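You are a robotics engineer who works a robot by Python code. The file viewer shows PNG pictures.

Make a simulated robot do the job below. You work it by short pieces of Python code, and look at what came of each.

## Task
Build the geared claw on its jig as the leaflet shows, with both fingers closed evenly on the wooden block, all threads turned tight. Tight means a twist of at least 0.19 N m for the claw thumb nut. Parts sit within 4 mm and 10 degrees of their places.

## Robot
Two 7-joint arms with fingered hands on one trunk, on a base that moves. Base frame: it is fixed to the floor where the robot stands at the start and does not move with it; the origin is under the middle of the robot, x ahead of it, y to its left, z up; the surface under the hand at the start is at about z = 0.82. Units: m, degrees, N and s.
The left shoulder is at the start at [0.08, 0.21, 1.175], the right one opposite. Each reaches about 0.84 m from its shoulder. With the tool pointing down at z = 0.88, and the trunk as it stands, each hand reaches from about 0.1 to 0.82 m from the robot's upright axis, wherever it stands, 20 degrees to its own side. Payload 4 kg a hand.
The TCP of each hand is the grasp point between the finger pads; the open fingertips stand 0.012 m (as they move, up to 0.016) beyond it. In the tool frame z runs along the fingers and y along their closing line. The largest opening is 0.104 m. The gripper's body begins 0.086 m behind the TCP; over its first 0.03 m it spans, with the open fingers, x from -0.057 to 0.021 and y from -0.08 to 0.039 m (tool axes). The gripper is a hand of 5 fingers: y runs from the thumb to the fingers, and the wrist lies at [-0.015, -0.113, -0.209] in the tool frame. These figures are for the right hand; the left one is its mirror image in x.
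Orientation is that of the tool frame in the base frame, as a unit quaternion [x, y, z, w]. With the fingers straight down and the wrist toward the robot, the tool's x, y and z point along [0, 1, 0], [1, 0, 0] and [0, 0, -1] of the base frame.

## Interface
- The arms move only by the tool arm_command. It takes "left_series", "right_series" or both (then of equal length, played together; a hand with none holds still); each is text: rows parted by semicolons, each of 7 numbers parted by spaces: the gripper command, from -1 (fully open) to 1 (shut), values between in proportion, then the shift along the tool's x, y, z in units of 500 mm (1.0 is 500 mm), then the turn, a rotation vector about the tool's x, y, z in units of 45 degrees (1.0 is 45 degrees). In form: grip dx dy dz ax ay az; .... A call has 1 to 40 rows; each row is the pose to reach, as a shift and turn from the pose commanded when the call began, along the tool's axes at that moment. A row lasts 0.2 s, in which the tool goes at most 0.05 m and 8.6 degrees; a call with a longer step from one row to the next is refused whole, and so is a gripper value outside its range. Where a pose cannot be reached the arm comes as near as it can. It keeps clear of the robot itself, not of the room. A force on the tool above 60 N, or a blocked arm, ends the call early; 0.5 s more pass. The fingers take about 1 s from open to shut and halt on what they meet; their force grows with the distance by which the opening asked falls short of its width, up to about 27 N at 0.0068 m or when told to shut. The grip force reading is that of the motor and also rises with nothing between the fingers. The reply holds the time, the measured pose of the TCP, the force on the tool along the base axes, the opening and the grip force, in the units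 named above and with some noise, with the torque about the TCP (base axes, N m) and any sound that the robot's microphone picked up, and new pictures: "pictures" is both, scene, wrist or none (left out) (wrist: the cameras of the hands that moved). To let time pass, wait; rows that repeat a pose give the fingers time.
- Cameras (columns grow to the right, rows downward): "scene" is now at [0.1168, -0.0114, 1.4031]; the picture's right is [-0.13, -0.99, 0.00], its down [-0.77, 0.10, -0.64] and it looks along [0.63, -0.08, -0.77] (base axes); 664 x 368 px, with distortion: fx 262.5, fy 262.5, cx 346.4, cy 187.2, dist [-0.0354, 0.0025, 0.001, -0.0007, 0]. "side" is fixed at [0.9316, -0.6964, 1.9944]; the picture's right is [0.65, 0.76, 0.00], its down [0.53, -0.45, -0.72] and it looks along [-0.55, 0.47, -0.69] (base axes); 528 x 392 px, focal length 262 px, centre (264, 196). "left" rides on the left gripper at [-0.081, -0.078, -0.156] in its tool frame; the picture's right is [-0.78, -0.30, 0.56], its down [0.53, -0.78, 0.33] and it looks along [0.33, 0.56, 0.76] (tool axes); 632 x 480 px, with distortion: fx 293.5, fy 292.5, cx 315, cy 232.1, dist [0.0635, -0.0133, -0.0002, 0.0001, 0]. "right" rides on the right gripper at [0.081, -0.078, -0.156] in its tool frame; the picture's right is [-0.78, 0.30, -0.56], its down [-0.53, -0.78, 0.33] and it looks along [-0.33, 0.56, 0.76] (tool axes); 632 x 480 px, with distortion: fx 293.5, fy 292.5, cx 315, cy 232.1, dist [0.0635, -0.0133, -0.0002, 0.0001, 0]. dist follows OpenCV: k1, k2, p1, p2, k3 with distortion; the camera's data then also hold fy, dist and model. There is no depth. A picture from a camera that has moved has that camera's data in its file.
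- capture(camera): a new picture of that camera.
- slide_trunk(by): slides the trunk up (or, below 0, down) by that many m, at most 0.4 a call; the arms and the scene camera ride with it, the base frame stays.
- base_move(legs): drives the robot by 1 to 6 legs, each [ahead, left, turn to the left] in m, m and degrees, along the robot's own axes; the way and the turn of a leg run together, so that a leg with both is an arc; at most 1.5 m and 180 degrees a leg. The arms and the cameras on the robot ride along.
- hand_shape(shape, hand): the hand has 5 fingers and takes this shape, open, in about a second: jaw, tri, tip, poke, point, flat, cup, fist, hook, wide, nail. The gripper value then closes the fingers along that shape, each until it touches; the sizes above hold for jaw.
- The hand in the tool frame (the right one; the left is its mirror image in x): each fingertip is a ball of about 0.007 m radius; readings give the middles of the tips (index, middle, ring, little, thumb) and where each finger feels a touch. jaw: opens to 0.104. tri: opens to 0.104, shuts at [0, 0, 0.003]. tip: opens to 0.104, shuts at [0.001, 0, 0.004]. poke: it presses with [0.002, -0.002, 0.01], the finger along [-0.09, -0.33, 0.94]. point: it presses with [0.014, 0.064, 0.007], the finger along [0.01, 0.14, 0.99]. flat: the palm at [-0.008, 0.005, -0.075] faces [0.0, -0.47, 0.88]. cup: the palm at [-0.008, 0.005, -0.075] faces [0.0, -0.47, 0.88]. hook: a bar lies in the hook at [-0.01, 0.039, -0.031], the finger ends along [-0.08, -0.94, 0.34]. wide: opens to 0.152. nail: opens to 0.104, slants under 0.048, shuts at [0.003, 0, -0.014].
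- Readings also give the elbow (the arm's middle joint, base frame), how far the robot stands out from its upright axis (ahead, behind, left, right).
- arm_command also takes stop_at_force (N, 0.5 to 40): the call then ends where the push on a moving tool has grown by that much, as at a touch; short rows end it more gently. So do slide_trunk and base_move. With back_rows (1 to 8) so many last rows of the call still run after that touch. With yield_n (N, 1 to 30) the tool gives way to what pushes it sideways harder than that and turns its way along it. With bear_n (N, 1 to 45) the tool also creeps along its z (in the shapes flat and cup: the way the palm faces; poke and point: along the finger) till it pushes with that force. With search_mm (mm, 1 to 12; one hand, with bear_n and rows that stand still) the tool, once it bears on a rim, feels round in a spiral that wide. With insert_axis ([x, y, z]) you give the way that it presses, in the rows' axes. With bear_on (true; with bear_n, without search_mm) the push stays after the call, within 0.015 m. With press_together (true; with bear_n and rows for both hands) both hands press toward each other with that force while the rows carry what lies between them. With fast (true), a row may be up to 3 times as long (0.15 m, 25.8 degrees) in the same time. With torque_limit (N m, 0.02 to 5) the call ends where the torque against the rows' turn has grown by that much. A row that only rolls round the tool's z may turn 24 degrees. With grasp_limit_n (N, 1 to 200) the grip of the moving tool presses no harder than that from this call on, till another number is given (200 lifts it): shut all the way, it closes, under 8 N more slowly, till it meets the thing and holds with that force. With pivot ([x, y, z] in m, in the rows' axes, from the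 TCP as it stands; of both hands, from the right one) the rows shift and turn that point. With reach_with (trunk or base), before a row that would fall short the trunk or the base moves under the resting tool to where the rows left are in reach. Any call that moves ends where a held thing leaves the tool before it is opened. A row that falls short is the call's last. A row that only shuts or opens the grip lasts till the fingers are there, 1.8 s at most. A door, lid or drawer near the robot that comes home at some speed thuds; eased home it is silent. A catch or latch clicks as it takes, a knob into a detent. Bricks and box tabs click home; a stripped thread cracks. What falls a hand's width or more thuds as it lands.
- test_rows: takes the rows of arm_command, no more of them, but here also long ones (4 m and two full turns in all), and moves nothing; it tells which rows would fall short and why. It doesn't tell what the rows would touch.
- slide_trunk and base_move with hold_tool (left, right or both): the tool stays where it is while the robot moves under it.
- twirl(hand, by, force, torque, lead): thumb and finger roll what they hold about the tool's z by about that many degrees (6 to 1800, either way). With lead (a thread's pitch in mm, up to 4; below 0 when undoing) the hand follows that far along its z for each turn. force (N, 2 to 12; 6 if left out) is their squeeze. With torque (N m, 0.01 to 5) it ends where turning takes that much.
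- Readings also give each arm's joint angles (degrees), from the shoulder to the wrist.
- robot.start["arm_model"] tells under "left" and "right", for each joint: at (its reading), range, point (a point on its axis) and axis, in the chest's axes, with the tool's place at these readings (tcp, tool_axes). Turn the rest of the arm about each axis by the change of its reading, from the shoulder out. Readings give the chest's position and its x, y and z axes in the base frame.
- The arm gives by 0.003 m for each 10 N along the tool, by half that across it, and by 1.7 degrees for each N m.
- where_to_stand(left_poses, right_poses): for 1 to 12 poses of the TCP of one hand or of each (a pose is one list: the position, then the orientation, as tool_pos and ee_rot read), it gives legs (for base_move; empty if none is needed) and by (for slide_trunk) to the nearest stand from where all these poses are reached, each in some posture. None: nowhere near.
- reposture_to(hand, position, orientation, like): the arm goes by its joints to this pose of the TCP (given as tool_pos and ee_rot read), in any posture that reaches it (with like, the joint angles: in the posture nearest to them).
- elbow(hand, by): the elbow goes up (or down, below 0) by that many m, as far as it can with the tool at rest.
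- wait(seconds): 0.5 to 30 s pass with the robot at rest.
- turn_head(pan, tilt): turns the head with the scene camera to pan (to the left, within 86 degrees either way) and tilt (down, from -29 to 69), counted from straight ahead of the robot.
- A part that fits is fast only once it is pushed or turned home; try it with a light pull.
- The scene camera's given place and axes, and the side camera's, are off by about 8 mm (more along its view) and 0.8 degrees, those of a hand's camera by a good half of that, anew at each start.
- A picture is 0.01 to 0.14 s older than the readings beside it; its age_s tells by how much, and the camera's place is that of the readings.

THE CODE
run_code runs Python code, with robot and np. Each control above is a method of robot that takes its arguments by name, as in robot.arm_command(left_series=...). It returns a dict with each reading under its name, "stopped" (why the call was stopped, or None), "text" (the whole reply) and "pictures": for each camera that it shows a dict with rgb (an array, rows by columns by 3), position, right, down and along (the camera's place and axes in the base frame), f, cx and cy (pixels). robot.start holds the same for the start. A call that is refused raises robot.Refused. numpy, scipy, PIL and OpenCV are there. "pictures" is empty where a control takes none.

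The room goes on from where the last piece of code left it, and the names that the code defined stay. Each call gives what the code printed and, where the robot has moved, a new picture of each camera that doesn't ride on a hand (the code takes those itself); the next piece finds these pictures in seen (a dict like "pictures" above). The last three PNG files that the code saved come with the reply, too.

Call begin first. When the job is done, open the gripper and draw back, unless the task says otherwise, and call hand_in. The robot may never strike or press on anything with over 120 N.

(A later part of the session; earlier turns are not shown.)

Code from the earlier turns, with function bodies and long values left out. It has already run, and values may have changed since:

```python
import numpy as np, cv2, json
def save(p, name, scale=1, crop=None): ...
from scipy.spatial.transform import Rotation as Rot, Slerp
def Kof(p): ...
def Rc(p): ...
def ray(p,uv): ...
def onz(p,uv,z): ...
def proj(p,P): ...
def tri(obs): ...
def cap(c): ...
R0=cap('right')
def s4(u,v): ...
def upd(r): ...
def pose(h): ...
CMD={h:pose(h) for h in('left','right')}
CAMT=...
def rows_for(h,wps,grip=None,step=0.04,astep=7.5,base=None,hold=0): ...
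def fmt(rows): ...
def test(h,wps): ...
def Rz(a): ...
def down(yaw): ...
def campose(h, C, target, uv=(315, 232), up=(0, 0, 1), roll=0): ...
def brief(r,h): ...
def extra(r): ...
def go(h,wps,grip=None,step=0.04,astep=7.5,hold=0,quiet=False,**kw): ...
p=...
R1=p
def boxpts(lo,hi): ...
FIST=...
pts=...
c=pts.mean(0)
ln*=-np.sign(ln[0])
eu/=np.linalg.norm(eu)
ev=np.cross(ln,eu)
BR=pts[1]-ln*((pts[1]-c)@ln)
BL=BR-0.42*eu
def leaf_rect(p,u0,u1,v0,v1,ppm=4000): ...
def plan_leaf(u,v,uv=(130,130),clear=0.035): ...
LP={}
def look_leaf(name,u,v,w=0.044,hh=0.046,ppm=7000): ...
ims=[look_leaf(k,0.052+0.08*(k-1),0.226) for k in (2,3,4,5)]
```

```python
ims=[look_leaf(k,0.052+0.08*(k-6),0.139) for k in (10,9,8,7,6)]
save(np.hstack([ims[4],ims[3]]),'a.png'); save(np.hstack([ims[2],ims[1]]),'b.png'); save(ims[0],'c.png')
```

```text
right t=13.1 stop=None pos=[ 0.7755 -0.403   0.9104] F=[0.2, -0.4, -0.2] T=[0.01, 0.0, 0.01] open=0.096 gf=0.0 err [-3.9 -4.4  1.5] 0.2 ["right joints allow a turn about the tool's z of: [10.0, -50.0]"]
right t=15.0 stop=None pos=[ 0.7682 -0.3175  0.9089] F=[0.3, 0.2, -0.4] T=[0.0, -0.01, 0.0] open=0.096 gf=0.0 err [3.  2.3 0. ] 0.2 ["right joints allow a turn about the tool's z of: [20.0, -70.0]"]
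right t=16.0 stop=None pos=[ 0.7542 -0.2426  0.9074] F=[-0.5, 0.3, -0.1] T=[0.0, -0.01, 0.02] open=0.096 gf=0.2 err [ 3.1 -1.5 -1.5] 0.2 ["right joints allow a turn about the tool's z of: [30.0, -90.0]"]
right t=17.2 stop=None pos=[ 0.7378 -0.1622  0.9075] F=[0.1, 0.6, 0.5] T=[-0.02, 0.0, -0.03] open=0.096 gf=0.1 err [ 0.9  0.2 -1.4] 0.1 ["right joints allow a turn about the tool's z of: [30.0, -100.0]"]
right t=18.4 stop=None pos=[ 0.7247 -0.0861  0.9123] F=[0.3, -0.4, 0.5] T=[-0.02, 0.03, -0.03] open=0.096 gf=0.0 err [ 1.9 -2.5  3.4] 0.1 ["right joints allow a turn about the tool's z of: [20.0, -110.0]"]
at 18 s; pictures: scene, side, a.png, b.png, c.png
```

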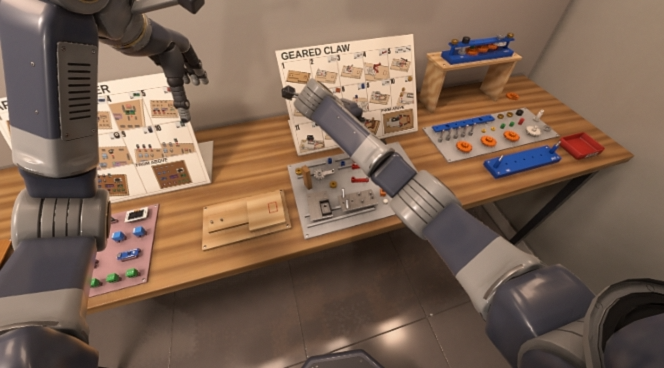

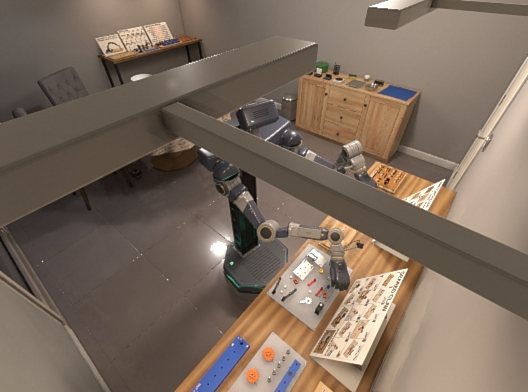

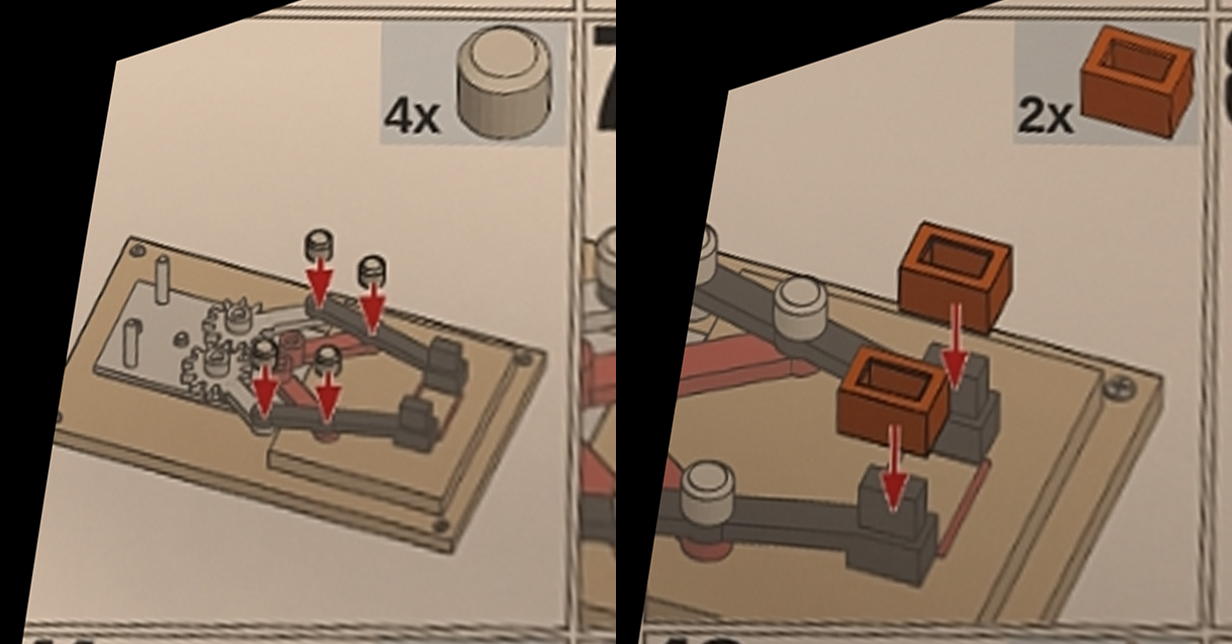

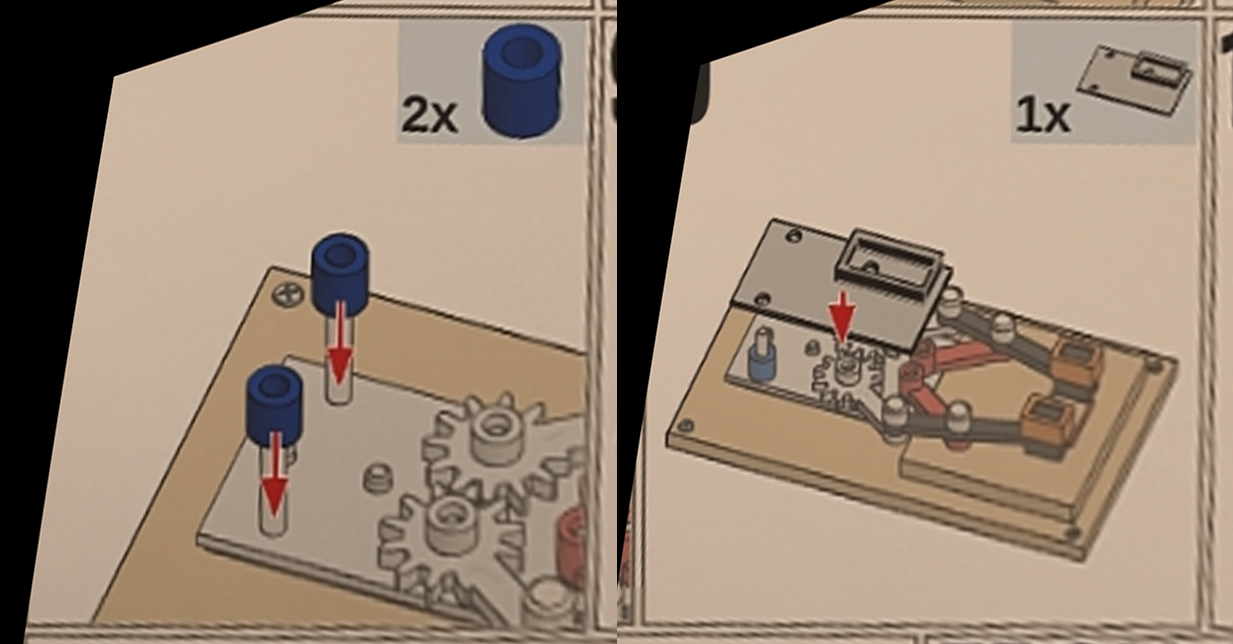

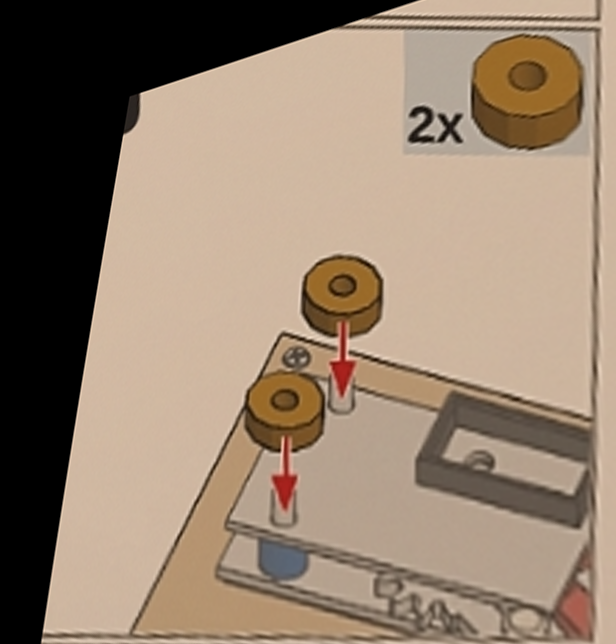

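```python
i11=look_leaf(11,0.052,0.052); i12=look_leaf(12,0.132,0.052)
i13=look_leaf(13,0.232,0.052,w=0.064,ppm=8000); i14=look_leaf(14,0.352,0.05,w=0.064,ppm=8000)
save(np.hstack([i11,i12]),'a.png'); save(i13,'b.png'); save(i14,'c.png')
```

```text
right t=20.7 stop=None pos=[ 0.7283 -0.1124  0.9221] F=[0.2, -0.4, 0.5] T=[0.03, -0.03, -0.02] open=0.096 gf=0.1 err [ 1.2 -0.8  1.3] 0.1 ["right joints allow a turn about the tool's z of: [40.0, -80.0]"]
right t=22.0 stop=None pos=[ 0.7482 -0.1912  0.9212] F=[-0.2, 0.3, 0.0] T=[0.01, 0.01, 0.01] open=0.096 gf=0.1 err [ 6.9 -0.9  0.4] 0.1 ["right joints allow a turn about the tool's z of: [50.0, -70.0]"]
right t=23.2 stop=None pos=[ 0.7584 -0.2894  0.9222] F=[-0.5, 0.0, 0.2] T=[-0.01, -0.02, 0.01] open=0.096 gf=0.1 err [-0.6 -0.7  1.4] 0.3 ["right joints allow a turn about the tool's z of: [60.0, -60.0]"]
right t=24.5 stop=None pos=[ 0.7743 -0.406   0.9173] F=[-0.6, 0.6, 0.5] T=[0.01, 0.0, 0.0] open=0.096 gf=0.0 err [-4.9  1.  -1.7] 0.3 ["right joints allow a turn about the tool's z of: [50.0, -40.0]"]
at 25 s; pictures: scene, side, a.png, b.png, c.png
```

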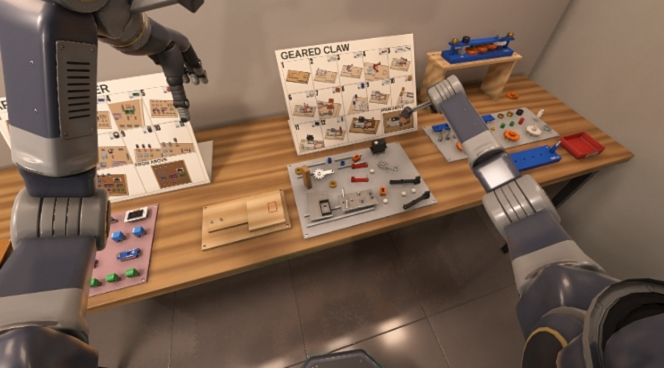

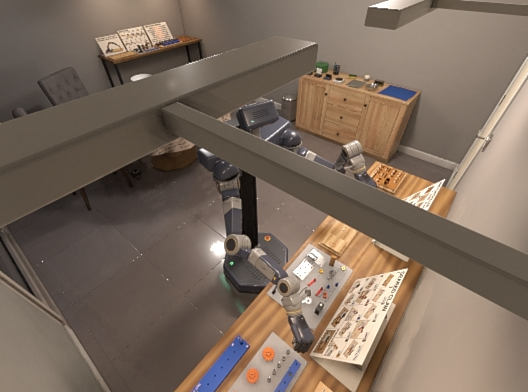

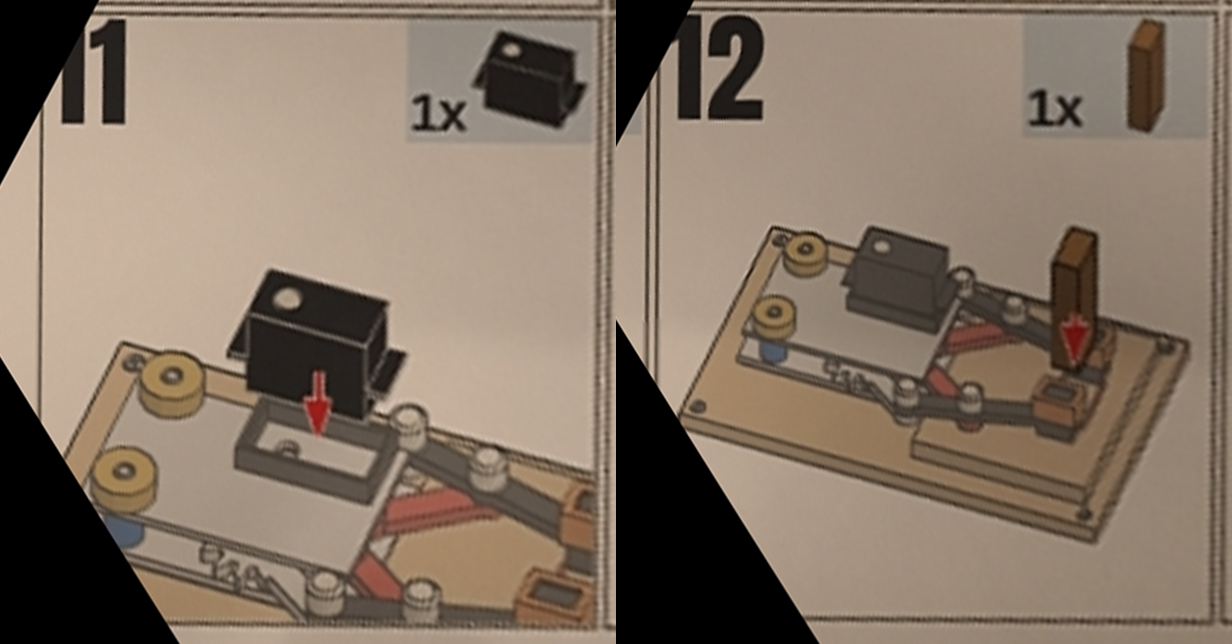

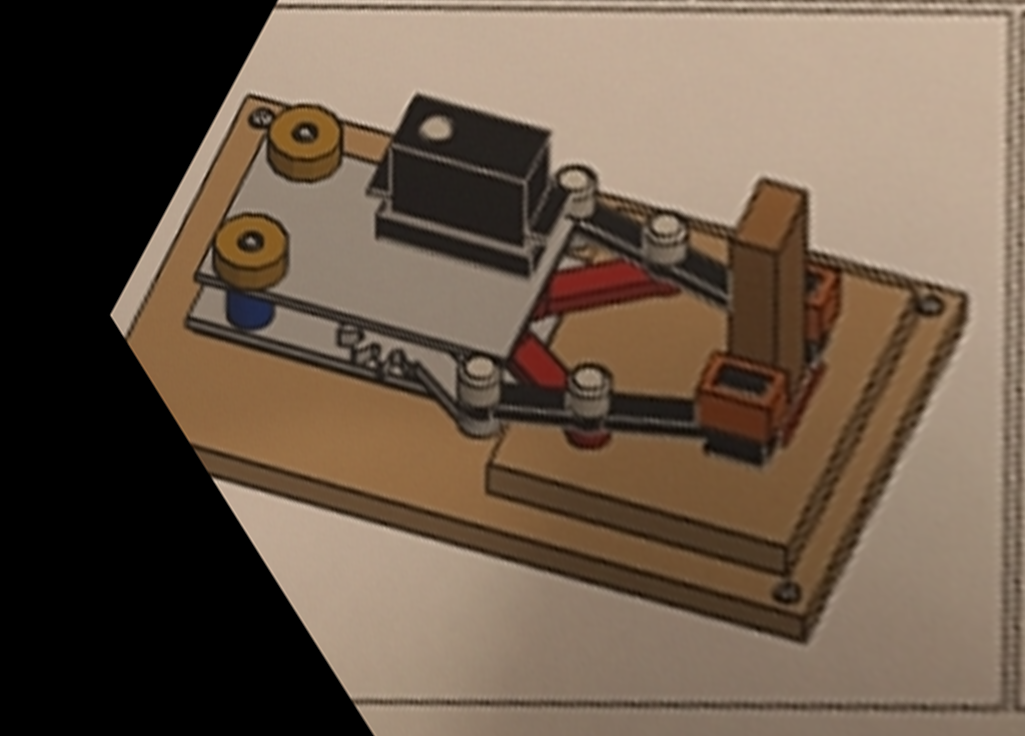

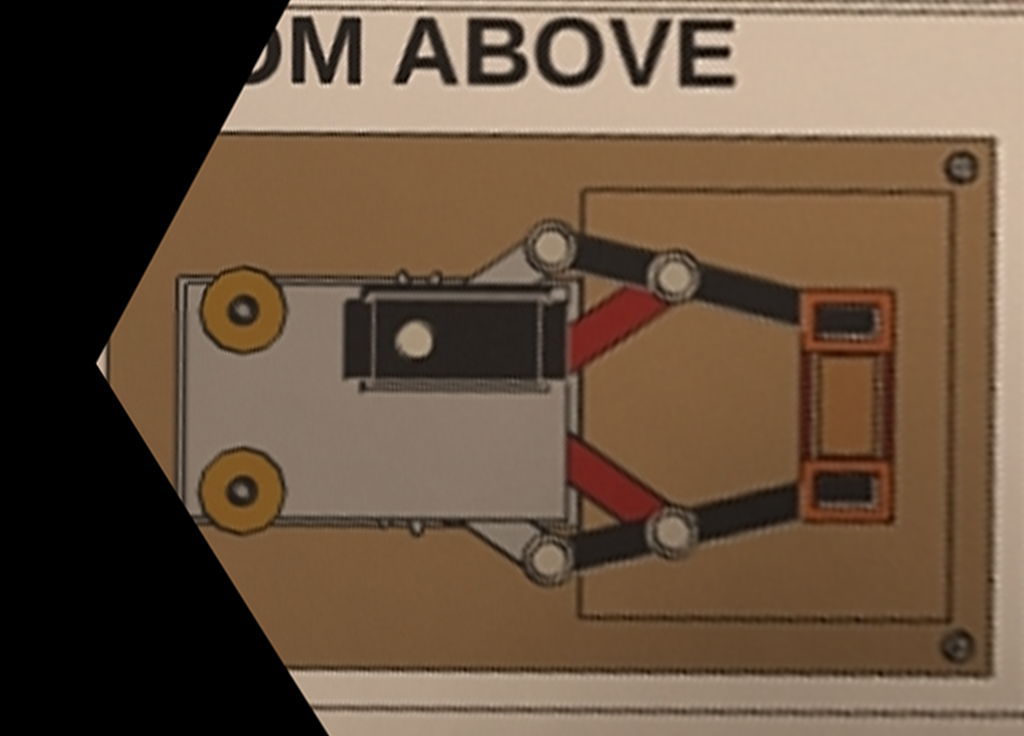

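```python
P0,Q0=CMD['right']
go('right',[(P0+ln*0.10,Q0)])
TAB=Rz(10.2)
def mat_view(h,T,d,uv=(200,170),roll=0,tilt=(0,0)):
    dirn=TAB.apply([tilt[0],tilt[1],1.]); dirn/=np.linalg.norm(dirn)
    return campose(h,np.array(T)+dirn*d,T,uv,up=TAB.apply([1,0,0]),roll=roll)
T=np.array([0.60,-0.11,0.82])
for roll in (-90,-60,-30,0,30):
    P,Q=mat_view('right',T,0.33,uv=(220,200),roll=roll,tilt=(-0.15,0))
    print(roll,P,Q.as_matrix().T[2],test('right',[(P,Q)]).split('\n')[0])
for i in range(6):
    r=upd(robot.wait(seconds=0.5)); p=cap('right'); P,Q=pose('right')
    print(P, p['position'],p['along'],Q.inv().apply(p['position']-P))
```

```text
right t=25.6 stop=None pos=[ 0.6881 -0.4204  0.9671] F=[0.3, -0.3, -0.7] T=[-0.01, -0.01, 0.03] open=0.096 gf=0.0 err [-6.   1.9 -2.2] 0.6 ["right joints allow a turn about the tool's z of: [100.0, -80.0]"]
-90 [ 0.6427 -0.158   0.9815] [-0.0948 -0.4434 -0.8913] every row is in reach
-60 [ 0.6124 -0.185   0.9763] [-0.2963 -0.269  -0.9164] every row is in reach
-30 [ 0.5727 -0.193   0.9702] [-0.3849 -0.0166 -0.9228] every row is in reach
0 [ 0.5342 -0.1799  0.9648] [-0.3369  0.2463 -0.9087] every row is in reach
30 [ 0.5073 -0.1491  0.9617] [-0.1652  0.4493 -0.878 ] every row is in reach
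[ 0.6884 -0.4207  0.9685] [ 0.5893 -0.2756  1.0402] [ 0.6647 -0.6596 -0.3509] [ 0.0808 -0.0777 -0.1531]
[ 0.6886 -0.4207  0.9685] [ 0.5894 -0.2757  1.0402] [ 0.6645 -0.6598 -0.3509] [ 0.0807 -0.0778 -0.1531]
[ 0.6886 -0.4207  0.9684] [ 0.5894 -0.2756  1.0401] [ 0.6645 -0.6597 -0.351 ] [ 0.0807 -0.0778 -0.1532]
[ 0.6886 -0.4207  0.9684] [ 0.5894 -0.2756  1.0401] [ 0.6645 -0.6597 -0.351 ] [ 0.0807 -0.0778 -0.1532]
[ 0.6886 -0.4207  0.9684] [ 0.5894 -0.2756  1.0401] [ 0.6645 -0.6597 -0.351 ] [ 0.0807 -0.0778 -0.1532]
[ 0.6886 -0.4207  0.9684] [ 0.5894 -0.2756  1.0401] [ 0.6645 -0.6597 -0.351 ] [ 0.0807 -0.0778 -0.1532]
at 29 s; pictures: scene, side
```

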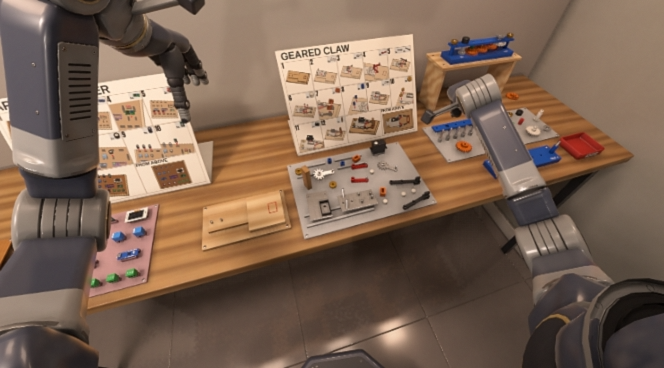

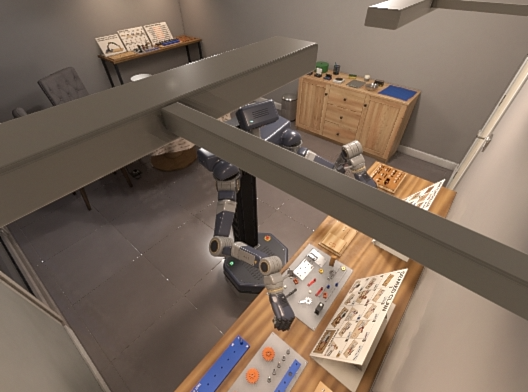

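```python
CT={'right':np.array([0.081,-0.078,-0.156]),'left':np.array([-0.081,-0.078,-0.156])}
def campose_tool(h,p):
    Q=Rot.from_matrix(Rc(p)@CAMT[h][1].T)
    return np.array(p['position'])-Q.apply(CT[h]),Q
MV=[]
def view(h,P,Q,store=None):
    Pc0,Qc0=CMD[h]
    r=go(h,[(P,Q)],hold=2,quiet=True)
    p=cap(h); Pc,Qc=campose_tool(h,p); Pm,Qm=pose(h)
    print('cam-cmd',np.round((Pc-P)*1000,1),np.round(np.degrees((Qc*Q.inv()).as_rotvec()),2),'read-cam',np.round((Pm-Pc)*1000,1),np.round(np.degrees((Qm*Qc.inv()).as_rotvec()),2),extra(r)[:-1])
    CMD[h]=(P,Q)
    if store is not None: store.append(p)
    return p
CMD['right']=campose_tool('right',cap('right'))
T=np.array([0.60,-0.11,0.82])
for roll in (-60,-30,0,30):
    P,Q=mat_view('right',T,0.33,uv=(220,200),roll=roll,tilt=(-0.15,0))
    view('right',P,Q,MV)
save(MV[0],'a.png',2); save(MV[2],'b.png',2)
```

```text
cam-cmd [ 0.6 -0.9  0.9] [ 0.07  0.22 -0.11] read-cam [-0.3  0.9  1.1] [ 0.06  0.04 -0.01] []
cam-cmd [ 2.8 -0.1  2.5] [-0.04  0.08 -0.14] read-cam [ 0.1  0.3 -0.3] [ 0.01 -0.15  0.12] []
cam-cmd [2.3 0.6 2.8] [-0.01  0.19  0.01] read-cam [-0.4  0.6  1.1] [ 0.04 -0.03  0.03] []
cam-cmd [1.  2.3 1.5] [ 0.   -0.03 -0.03] read-cam [-0.  -0.9  0.2] [0.   0.04 0.05] []
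at 35 s; pictures: scene, side, a.png, b.png
```

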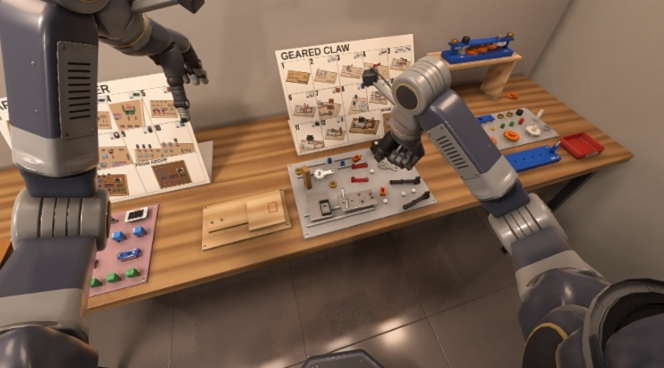

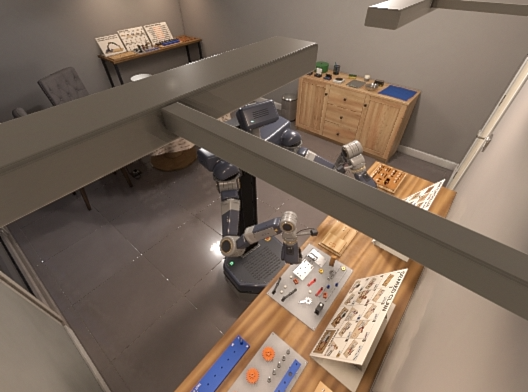

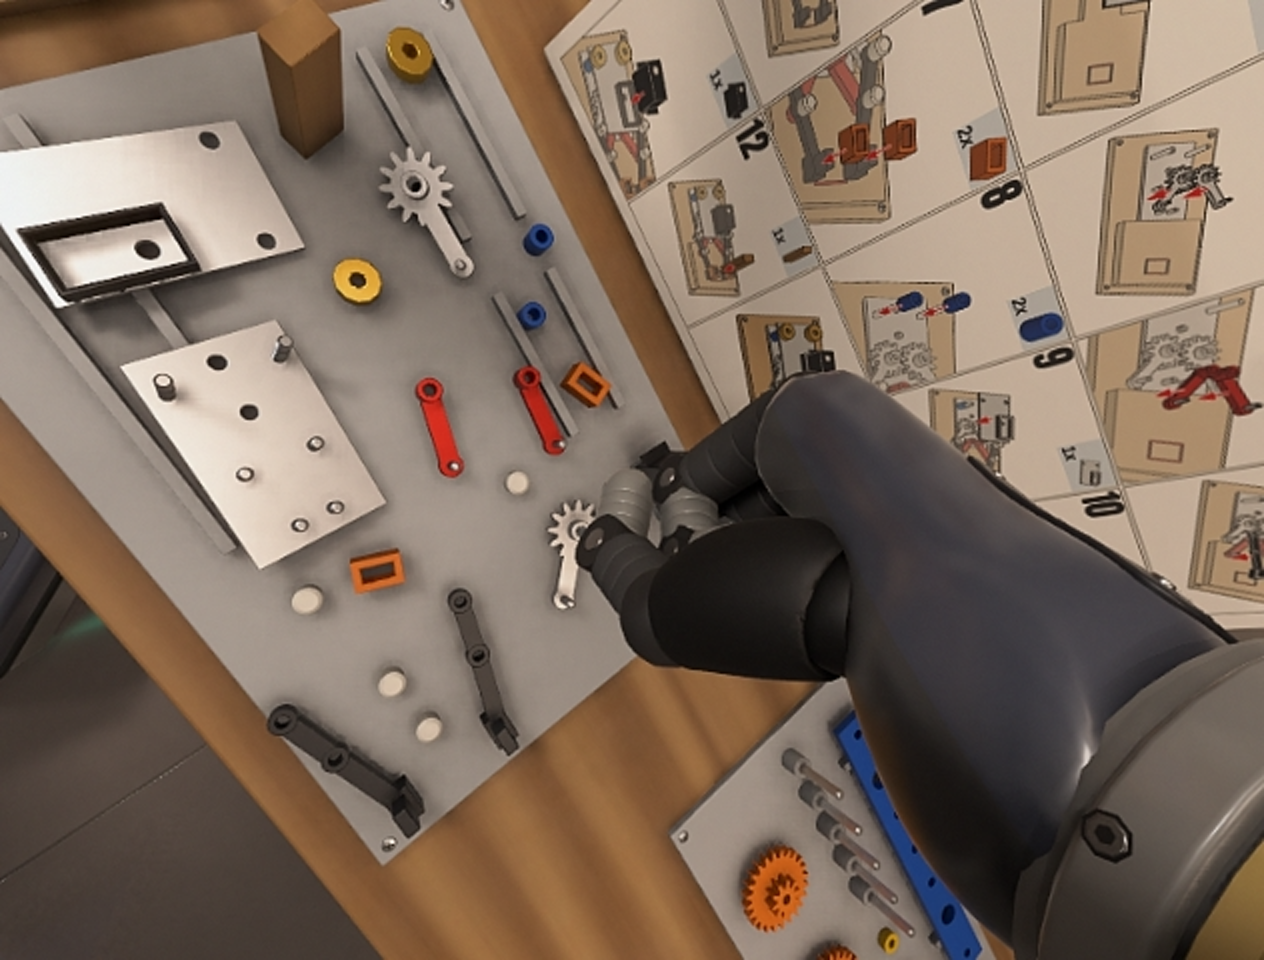

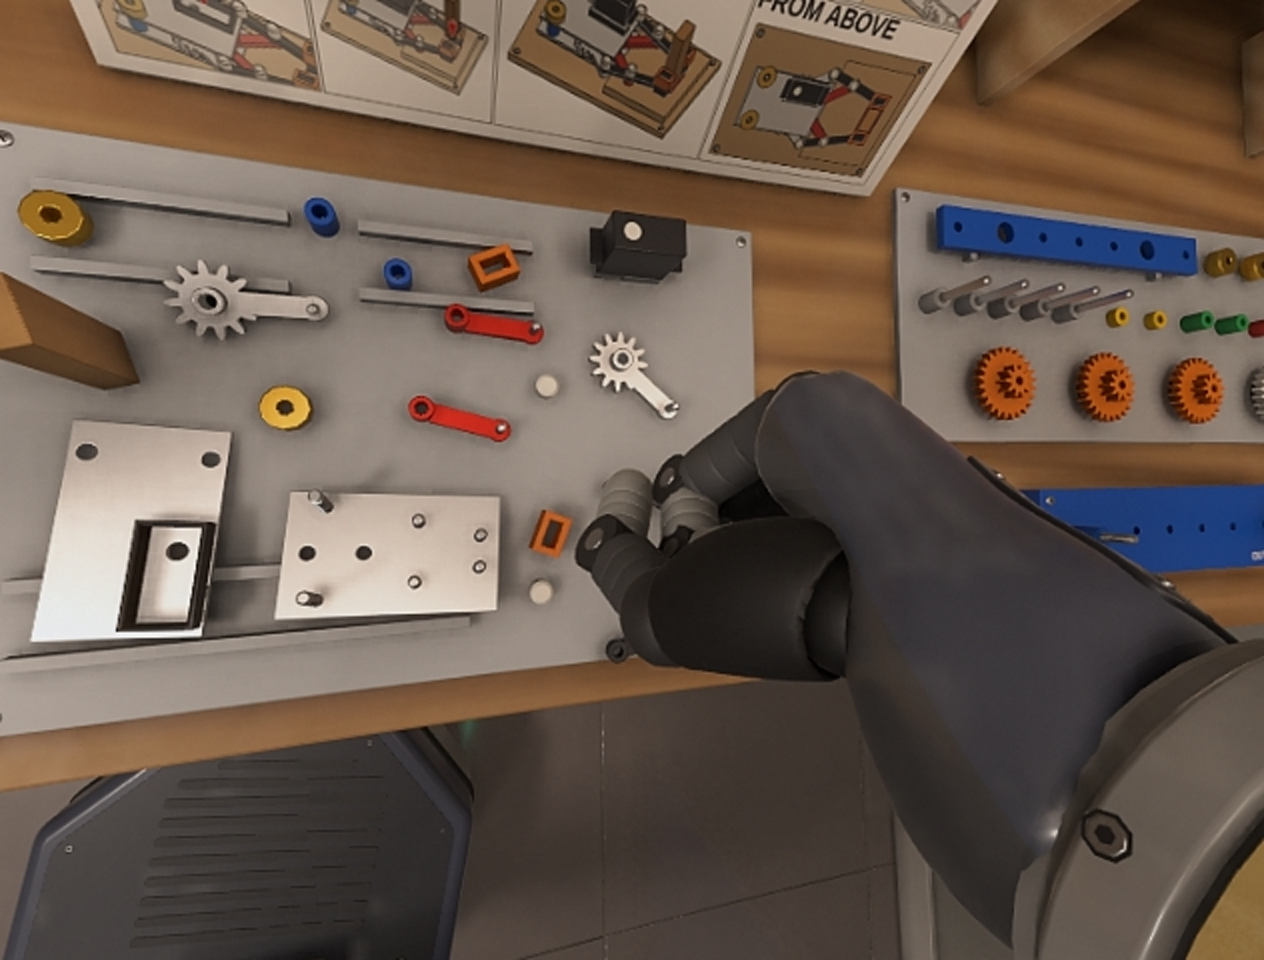

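```python
from scipy.optimize import least_squares
import itertools
FMASK=np.ones((480,632),np.uint8)
cv2.fillPoly(FMASK,[np.array([(560,550),(600,455),(660,440),(790,360),(860,360),(1000,450),(1264,620),(1264,960),(1000,960),(835,700),(630,690),(600,620)])//2],0)
def rect_map(p,u0,u1,v0,v1,ppm):
    us=np.arange(u0,u1,1/ppm); vs=np.arange(v1,v0,-1/ppm)
    U,V=np.meshgrid(us,vs); X=BL+U[...,None]*eu+V[...,None]*ev
    uv=proj(p,X.reshape(-1,3)).reshape(U.shape+(2,)).astype(np.float32)
    Q=(X.reshape(-1,3)-p['position'])@Rc(p); ok=((Q[:,2]>0.02)&(np.hypot(Q[:,0],Q[:,1])/Q[:,2]<1.45)).reshape(U.shape)
    uv[~ok]=-10
    return uv
def leaf_tracks(views,masks,ppm=2000):
    recs=[]
    for p,m in zip(views,masks):
        uv=rect_map(p,0,0.42,0,0.297,ppm)
        g=cv2.cvtColor(p['rgb'],cv2.COLOR_RGB2GRAY).astype(np.float32)
        im=cv2.remap(g,uv[...,0],uv[...,1],cv2.INTER_CUBIC); mm=cv2.remap(m,uv[...,0],uv[...,1],cv2.INTER_NEAREST)
        im=cv2.GaussianBlur(im,(0,0),1.3)
        recs.append((im,cv2.erode(mm,np.ones((9,9),np.uint8)),uv))
    # reference keypoints
    obs=[]; X=[]; H=16; Sr=22
    cands=[]
    for i,(im,mm,uv) in enumerate(recs):
        c=cv2.goodFeaturesToTrack(im,150,0.05,20,mask=cv2.erode(mm,np.ones((2*H+1,2*H+1),np.uint8)),blockSize=15)
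        if c is None: continue
        for x,y in c.reshape(-1,2).astype(int):
            if H+Sr<x<im.shape[1]-H-Sr-1 and H+Sr<y<im.shape[0]-H-Sr-1:
                res=np.linalg.norm(uv[y,x+1]-uv[y,x])*np.linalg.norm(uv[y+1,x]-uv[y,x]); cands.append((-res,i,x,y))
    cands.sort(); used=[]
    for _,i,x,y in cands:
        if any(abs(x-a)<14 and abs(y-b)<14 for a,b in used): continue
        used.append((x,y)); tp=recs[i][0][y-H:y+H+1,x-H:x+H+1]; tr=[]
        for j,(im,mm,uv) in enumerate(recs):
            w=im[y-H-Sr:y+H+Sr+1,x-H-Sr:x+H+Sr+1]
            cc=cv2.matchTemplate(w,tp,cv2.TM_CCOEFF_NORMED); _,mx,_,(a,b)=cv2.minMaxLoc(cc)
            if mx<0.88 or not(0<a<2*Sr and 0<b<2*Sr): continue
            xx=x+a-Sr; yy=y+b-Sr
            if not mm[yy-H:yy+H+1,xx-H:xx+H+1].all(): continue
            dx=0.5*(cc[b,a-1]-cc[b,a+1])/(cc[b,a-1]-2*cc[b,a]+cc[b,a+1]); dy=0.5*(cc[b-1,a]-cc[b+1,a])/(cc[b-1,a]-2*cc[b,a]+cc[b+1,a])
            Xw=BL+(xx+dx)/ppm*eu+(0.297-(yy+dy)/ppm)*ev
            tr.append((j,proj(views[j],Xw)))
        if len(tr)>=3:
            obs+=[(len(X),j,q) for j,q in tr]; X.append((x/ppm,0.297-y/ppm))
    return np.array(X),obs
views=[R1]+list(LP.values())+MV
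X0,obs=leaf_tracks(views,[FMASK]*len(views))
print(len(X0),len(obs),np.bincount([o[1] for o in obs]))
def corr(p,c):
    q=dict(p); M=Rc(p); q['position']=np.array(p['position'])+M@c[:3]; M2=M@Rot.from_rotvec(c[3:6]).as_matrix()
    q['right'],q['down'],q['along']=M2.T; return q
oi=np.array([o[0] for o in obs]); oj=np.array([o[1] for o in obs]); ouv=np.array([o[2] for o in obs])
def resid(x,per=False):
    c=x[:6]; n=ln+x[6]*eu+x[7]*ev; n/=np.linalg.norm(n); o=BL+x[8]*ln+0.21*eu+0.15*ev
    W=np.zeros((len(obs),3)); wt=np.zeros(len(obs)); vs=[]
    for j,p in enumerate(views):
        q=corr(p,c)
        if per: q=dict(q); q['position']=q['position']+x[9+3*j:12+3*j]
        vs.append(q); k=oj==j
        if not k.any(): continue
        v=ray(q,ouv[k]); t=((o-q['position'])@n)/(v@n); W[k]=q['position']+v*t[:,None]; wt[k]=1/t**2
    Xm=np.stack([np.bincount(oi,W[:,a]*wt)/np.bincount(oi,wt) for a in range(3)],1)
    e=np.zeros((len(obs),2))
    for j,q in enumerate(vs):
        k=oj==j
        if k.any(): e[k]=proj(q,Xm[oi[k]])-ouv[k]
    if per: return np.r_[e.ravel(),x[9:]*1000]
    return e.ravel()
print('before',np.median(abs(resid(np.zeros(9)))))
s=least_squares(resid,np.zeros(9),loss='soft_l1',f_scale=0.3,x_scale=1e-3)
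e=s.fun.reshape(-1,2); print(s.x[:3]*1000,np.degrees(s.x[3:6]),s.x[6:],np.median(abs(e)))
for j in range(len(views)):
    if (oj==j).any(): print(j,np.round(np.median(e[oj==j],0),2),np.round(np.median(abs(e[oj==j])),2))
```

```text
250 1863 [170 182 146 124  77  28  69 102 139 167  98 113 108  33 122 125  47  13]
before 1.5517819870178897
[-1.2021 -2.7347 -2.3404] [ 0.2986  0.2836 -0.048 ] [-0.0057 -0.007   0.001 ] 0.39375971570459
0 [-0.09 -0.06] 0.15
1 [-0.12  0.42] 0.32
2 [-0.72 -1.04] 0.9
3 [ 1.25 -0.2 ] 0.63
4 [-0.53  0.17] 0.41
5 [-0.27 -0.61] 0.54
6 [1.11 1.26] 1.16
7 [-0.25  0.32] 0.31
8 [-0.54  0.27] 0.41
9 [0.95 0.09] 0.6
10 [ 0.16 -1.28] 0.64
11 [-0.1   0.14] 0.17
12 [-0.04  0.35] 0.23
13 [-0.36 -4.85] 2.4
14 [0.47 0.08] 0.41
15 [-0.16 -0.09] 0.2
16 [-0.42 -0.67] 0.48
17 [ 2.5  -0.28] 1.38
at 35 s; pictures: none, as the robot has not moved
```

```python
CAL={'right':s.x[:6].copy(),'left':np.zeros(6)}
P,Q=mat_view('right',np.array([0.62,-0.11,0.82]),0.30,uv=(220,220),roll=-45,tilt=(-0.25,0))
REP=[]
def logview(h,P,Q,hold=2):
    r=go(h,[(P,Q)],hold=hold,quiet=True); CMD[h]=(P,Q)
    p=cap(h); p['read']=pose(h); p['cmd']=(P,Q); p['st']={k:v for k,v in r.items() if k not in('pictures','text')}
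    return p
for d in [(0,0,0),(0.01,0,0),(0,0,0),(0,0.01,0),(0,0,0),(0,0,0.01),(0,0,0),(0.001,0,0),(0.002,0,0),(0.002,0.001,0),(0.002,0.002,0),(0,0,0),(-0.06,0.08,0.03),(0,0,0)]:
    REP.append(logview('right',P+np.array(d),Q))
views2=views+REP
X0,obs=leaf_tracks(views2,[FMASK]*len(views2))
oi=np.array([o[0] for o in obs]); oj=np.array([o[1] for o in obs]); ouv=np.array([o[2] for o in obs])
views_old=views; views=views2
x0=np.r_[s.x,np.zeros(3*len(views))]
s2=least_squares(lambda x:resid(x,True),x0,loss='soft_l1',f_scale=0.3,x_scale=1e-3,max_nfev=12)
print(s2.x[:3]*1000,np.degrees(s2.x[3:6]),np.median(abs(s2.fun)))
D=s2.x[9:].reshape(-1,3)*1000
for j,p in enumerate(views):
    if 'cmd' in p:
        Pc,Qc=campose_tool('right',p)
        print(j,(oj==j).sum(),'cam-cmd',np.round((Pc-p['cmd'][0])*1000,1),'read-cmd',np.round((p['read'][0]-p['cmd'][0])*1000,1),'vis-cmd',np.round((Pc-p['cmd'][0])*1000+D[j],1),'vis-cam',np.round(D[j],1),np.round(np.degrees((Qc*Q.inv()).as_rotvec()),2))
    else: print(j,np.round(D[j],1))
```

```text
[-0.103  -3.7928 -2.4889] [ 0.2349  0.2545 -0.0245] 0.052429630843192854
0 [-0.2  0.1  0.1]
1 [0.1 0.8 0.1]
2 [1.  0.6 0.5]
3 [-0.3 -0.5  1.1]
4 [-0.1 -0.2  0.8]
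5 [-0.1 -0.   0.4]
6 [-1.  -0.6 -0.5]
7 [-0.1  0.1 -0.9]
8 [-0.4  0.9 -0.3]
9 [ 0.4 -1.  -0.3]
10 [ 0.7 -0.1  0. ]
11 [-0.2 -0.7 -0.6]
12 [-1.1 -1.  -0.8]
13 [0.2 0.9 0.3]
14 [ 0.5 -0.9  0.1]
15 [-0.6 -0.1 -0.1]
16 [-0.4  1.   0.5]
17 [ 0.4 -0.9  0.2]
18 147 cam-cmd [-1.  -0.5  1.2] read-cmd [ 0.6 -0.3  1.6] vis-cmd [ 0.2 -0.2  1.3] vis-cam [1.2 0.3 0.1] [ 0.2   0.36 -0.  ]
19 148 cam-cmd [-0.9  0.2  1.3] read-cmd [-1.7 -0.4  2.3] vis-cmd [-1.2 -0.   1.3] vis-cam [-0.3 -0.2  0.1] [ 0.28  0.21 -0.22]
20 148 cam-cmd [-0.1  0.7  0.7] read-cmd [-0.3  1.2  1.2] vis-cmd [0.3 0.7 1.2] vis-cam [0.5 0.  0.6] [ 0.19  0.26 -0.23]
21 150 cam-cmd [0.8 1.2 1.3] read-cmd [0.5 0.8 1.6] vis-cmd [1.1 1.  2.4] vis-cam [ 0.3 -0.2  1.1] [ 0.18  0.25 -0.23]
22 150 cam-cmd [ 0.9 -0.5  2.6] read-cmd [1.8 1.1 3. ] vis-cmd [0.7 0.9 2.6] vis-cam [-0.3  1.4 -0. ] [ 0.15  0.21 -0.2 ]
23 161 cam-cmd [0.8 0.1 2.8] read-cmd [ 0.6 -0.1  3.8] vis-cmd [0.8 0.7 2.2] vis-cam [ 0.   0.6 -0.6] [ 0.22  0.22 -0.17]
24 149 cam-cmd [0.9 2.2 2.3] read-cmd [1.8 1.5 2.8] vis-cmd [0.9 1.2 2. ] vis-cam [-0.1 -1.  -0.2] [ 0.19  0.2  -0.24]
25 149 cam-cmd [-0.1  2.2  2.2] read-cmd [0.8 1.5 2.7] vis-cmd [-0.2  1.1  2. ] vis-cam [-0.1 -1.1 -0.3] [ 0.21  0.24 -0.24]
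26 150 cam-cmd [0.4 0.1 3.3] read-cmd [-0.5  1.6  2.6] vis-cmd [0.1 1.  2.2] vis-cam [-0.3  0.9 -1. ] [ 0.15  0.22 -0.22]
27 150 cam-cmd [0.9 0.6 3.4] read-cmd [1.8 1.1 2.5] vis-cmd [0.4 1.2 1.5] vis-cam [-0.5  0.6 -1.9] [ 0.23  0.24 -0.28]
28 151 cam-cmd [0.3 0.7 0.4] read-cmd [0.4 2.  1.5] vis-cmd [0.8 0.8 2. ] vis-cam [0.4 0.1 1.6] [ 0.24  0.3  -0.16]
29 150 cam-cmd [1.6 1.8 2.7] read-cmd [2.3 3.3 3.1] vis-cmd [1.9 1.9 2.3] vis-cam [ 0.2  0.1 -0.4] [ 0.17  0.26 -0.15]
30 161 cam-cmd [ 2.3 -1.1  0.2] read-cmd [ 3.1 -0.7  1.2] vis-cmd [ 2.7 -0.2  0.2] vis-cam [ 0.4  0.9 -0. ] [ 0.17  0.21 -0.25]
31 146 cam-cmd [ 2.7 -0.4  0. ] read-cmd [ 3.   1.  -0.3] vis-cmd [ 3.3 -0.5  0. ] vis-cam [ 0.6 -0.1  0. ] [ 0.13  0.29 -0.1 ]
at 48 s; pictures: scene, side
```

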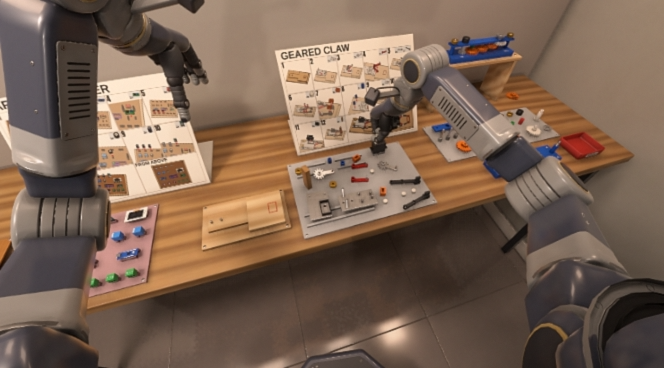

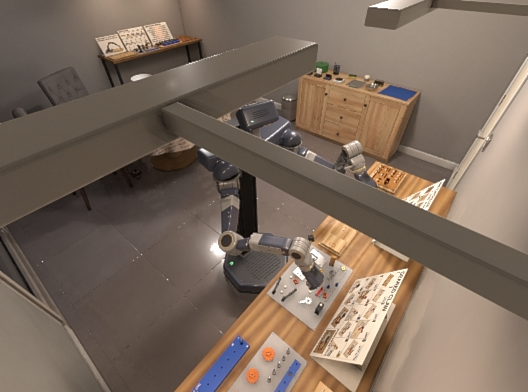

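```python
import os
print(os.cpu_count())
CAL['right']=s2.x[:6].copy()
LEAFX=s2.x[6:9].copy(); leaf_views=views; leaf_D=D.copy()
def clear_ok(P,Q,zmin=0.90):
    W=P+Q.apply(FIST); return W[:,2].min(), ((W-BL)@ln).min()
plans=[]
for T,roll,tilt in [((0.70,-0.19),-30,(-0.1,0)),((0.56,-0.24),-30,(0,0)),((0.54,-0.11),-30,(0,0)),((0.67,-0.08),-30,(-0.1,0)),((0.66,0.03),-30,(-0.1,0)),((0.53,0.0),-30,(0,0)),((0.53,0.16),-30,(0,0)),((0.52,0.25),-30,(0,0))]:
    P,Q=mat_view('right',np.array([*T,0.82]),0.24,uv=(170,190),roll=roll,tilt=tilt)
    print(T,P,clear_ok(P,Q),test('right',[(P,Q)]).split('\n')[0]); plans.append((P,Q))
```

```text
2
(0.7, -0.19) [ 0.7002 -0.2921  0.8949] (np.float64(0.8876262995724234), np.float64(0.0672194193893585)) every row is in reach
(0.56, -0.24) [ 0.5676 -0.3408  0.8963] (np.float64(0.8846558221655705), np.float64(0.18679988277846862)) every row is in reach
(0.54, -0.11) [ 0.5476 -0.2108  0.8963] (np.float64(0.8846558221655705), np.float64(0.18392809582576866)) every row is in reach
(0.67, -0.08) [ 0.6702 -0.1821  0.8949] (np.float64(0.8876262995724234), np.float64(0.0759167198639735)) every row is in reach
(0.66, 0.03) [ 0.6602 -0.0721  0.8949] (np.float64(0.8876262995724234), np.float64(0.06759583649744794)) every row is in reach
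(0.53, 0.0) [ 0.5376 -0.1008  0.8963] (np.float64(0.8846558221655705), np.float64(0.1756072124592431)) every row is in reach
(0.53, 0.16) [0.5376 0.0592 0.8963] (np.float64(0.8846558221655705), np.float64(0.15112724840528544)) every row is in reach
(0.52, 0.25) [0.5276 0.1492 0.8963] (np.float64(0.8846558221655705), np.float64(0.1458663605455046)) every row is in reach
at 48 s; pictures: scene, side
```

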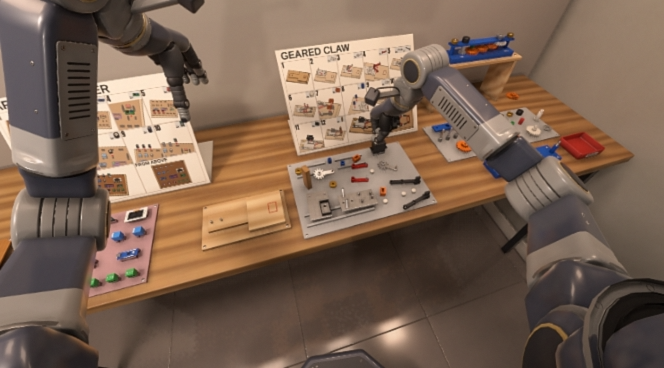

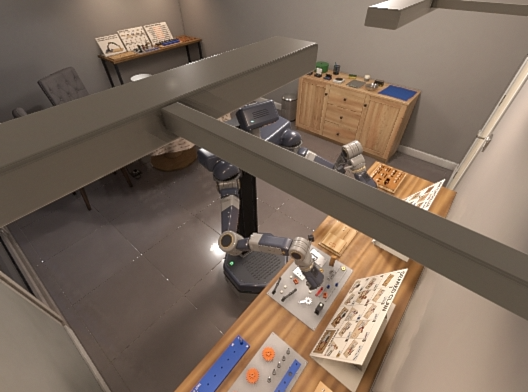

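```python
CMD['left']=pose('left')
go('left',[(np.array([0.42,0.50,1.08]),down(0))])
OV=[]
for i,(P,Q) in enumerate(plans):
    if i==6:
        go('right',[(CMD['right'][0]+[0,0,0.03],Q),(P+[0,0,0.03],Q)],quiet=True)
    OV.append(logview('right',P,Q))
    print(i,OV[-1]['st']['stopped'],OV[-1]['read'][0]-P)
save(OV[0],'a.png',3,(0,0,400,400)); save(OV[1],'b.png',3,(0,0,400,400)); save(OV[2],'c.png',3,(0,0,400,400))
```

```text
left t=50.9 stop=None pos=[0.4204 0.4983 1.0784] F=[-0.7, 0.3, 0.3] T=[0.02, -0.03, 0.02] open=0.1036 gf=0.1 err [ 0.4 -1.7 -1.6] 0.2 ["left joints allow a turn about the tool's z of: [90.0, -90.0]"]
0 None [0.0034 0.0004 0.003 ]
1 None [0.001  0.001  0.0023]
2 None [ 0.0002 -0.0001  0.0042]
3 None [-0.0007  0.0006  0.0031]
4 None [-0.0015  0.003   0.0012]
5 None [-0.0007  0.0021  0.0011]
6 None [0.0018 0.0028 0.0014]
7 None [-0.0016  0.0012  0.0039]
at 64 s; pictures: scene, side, a.png, b.png, c.png
```

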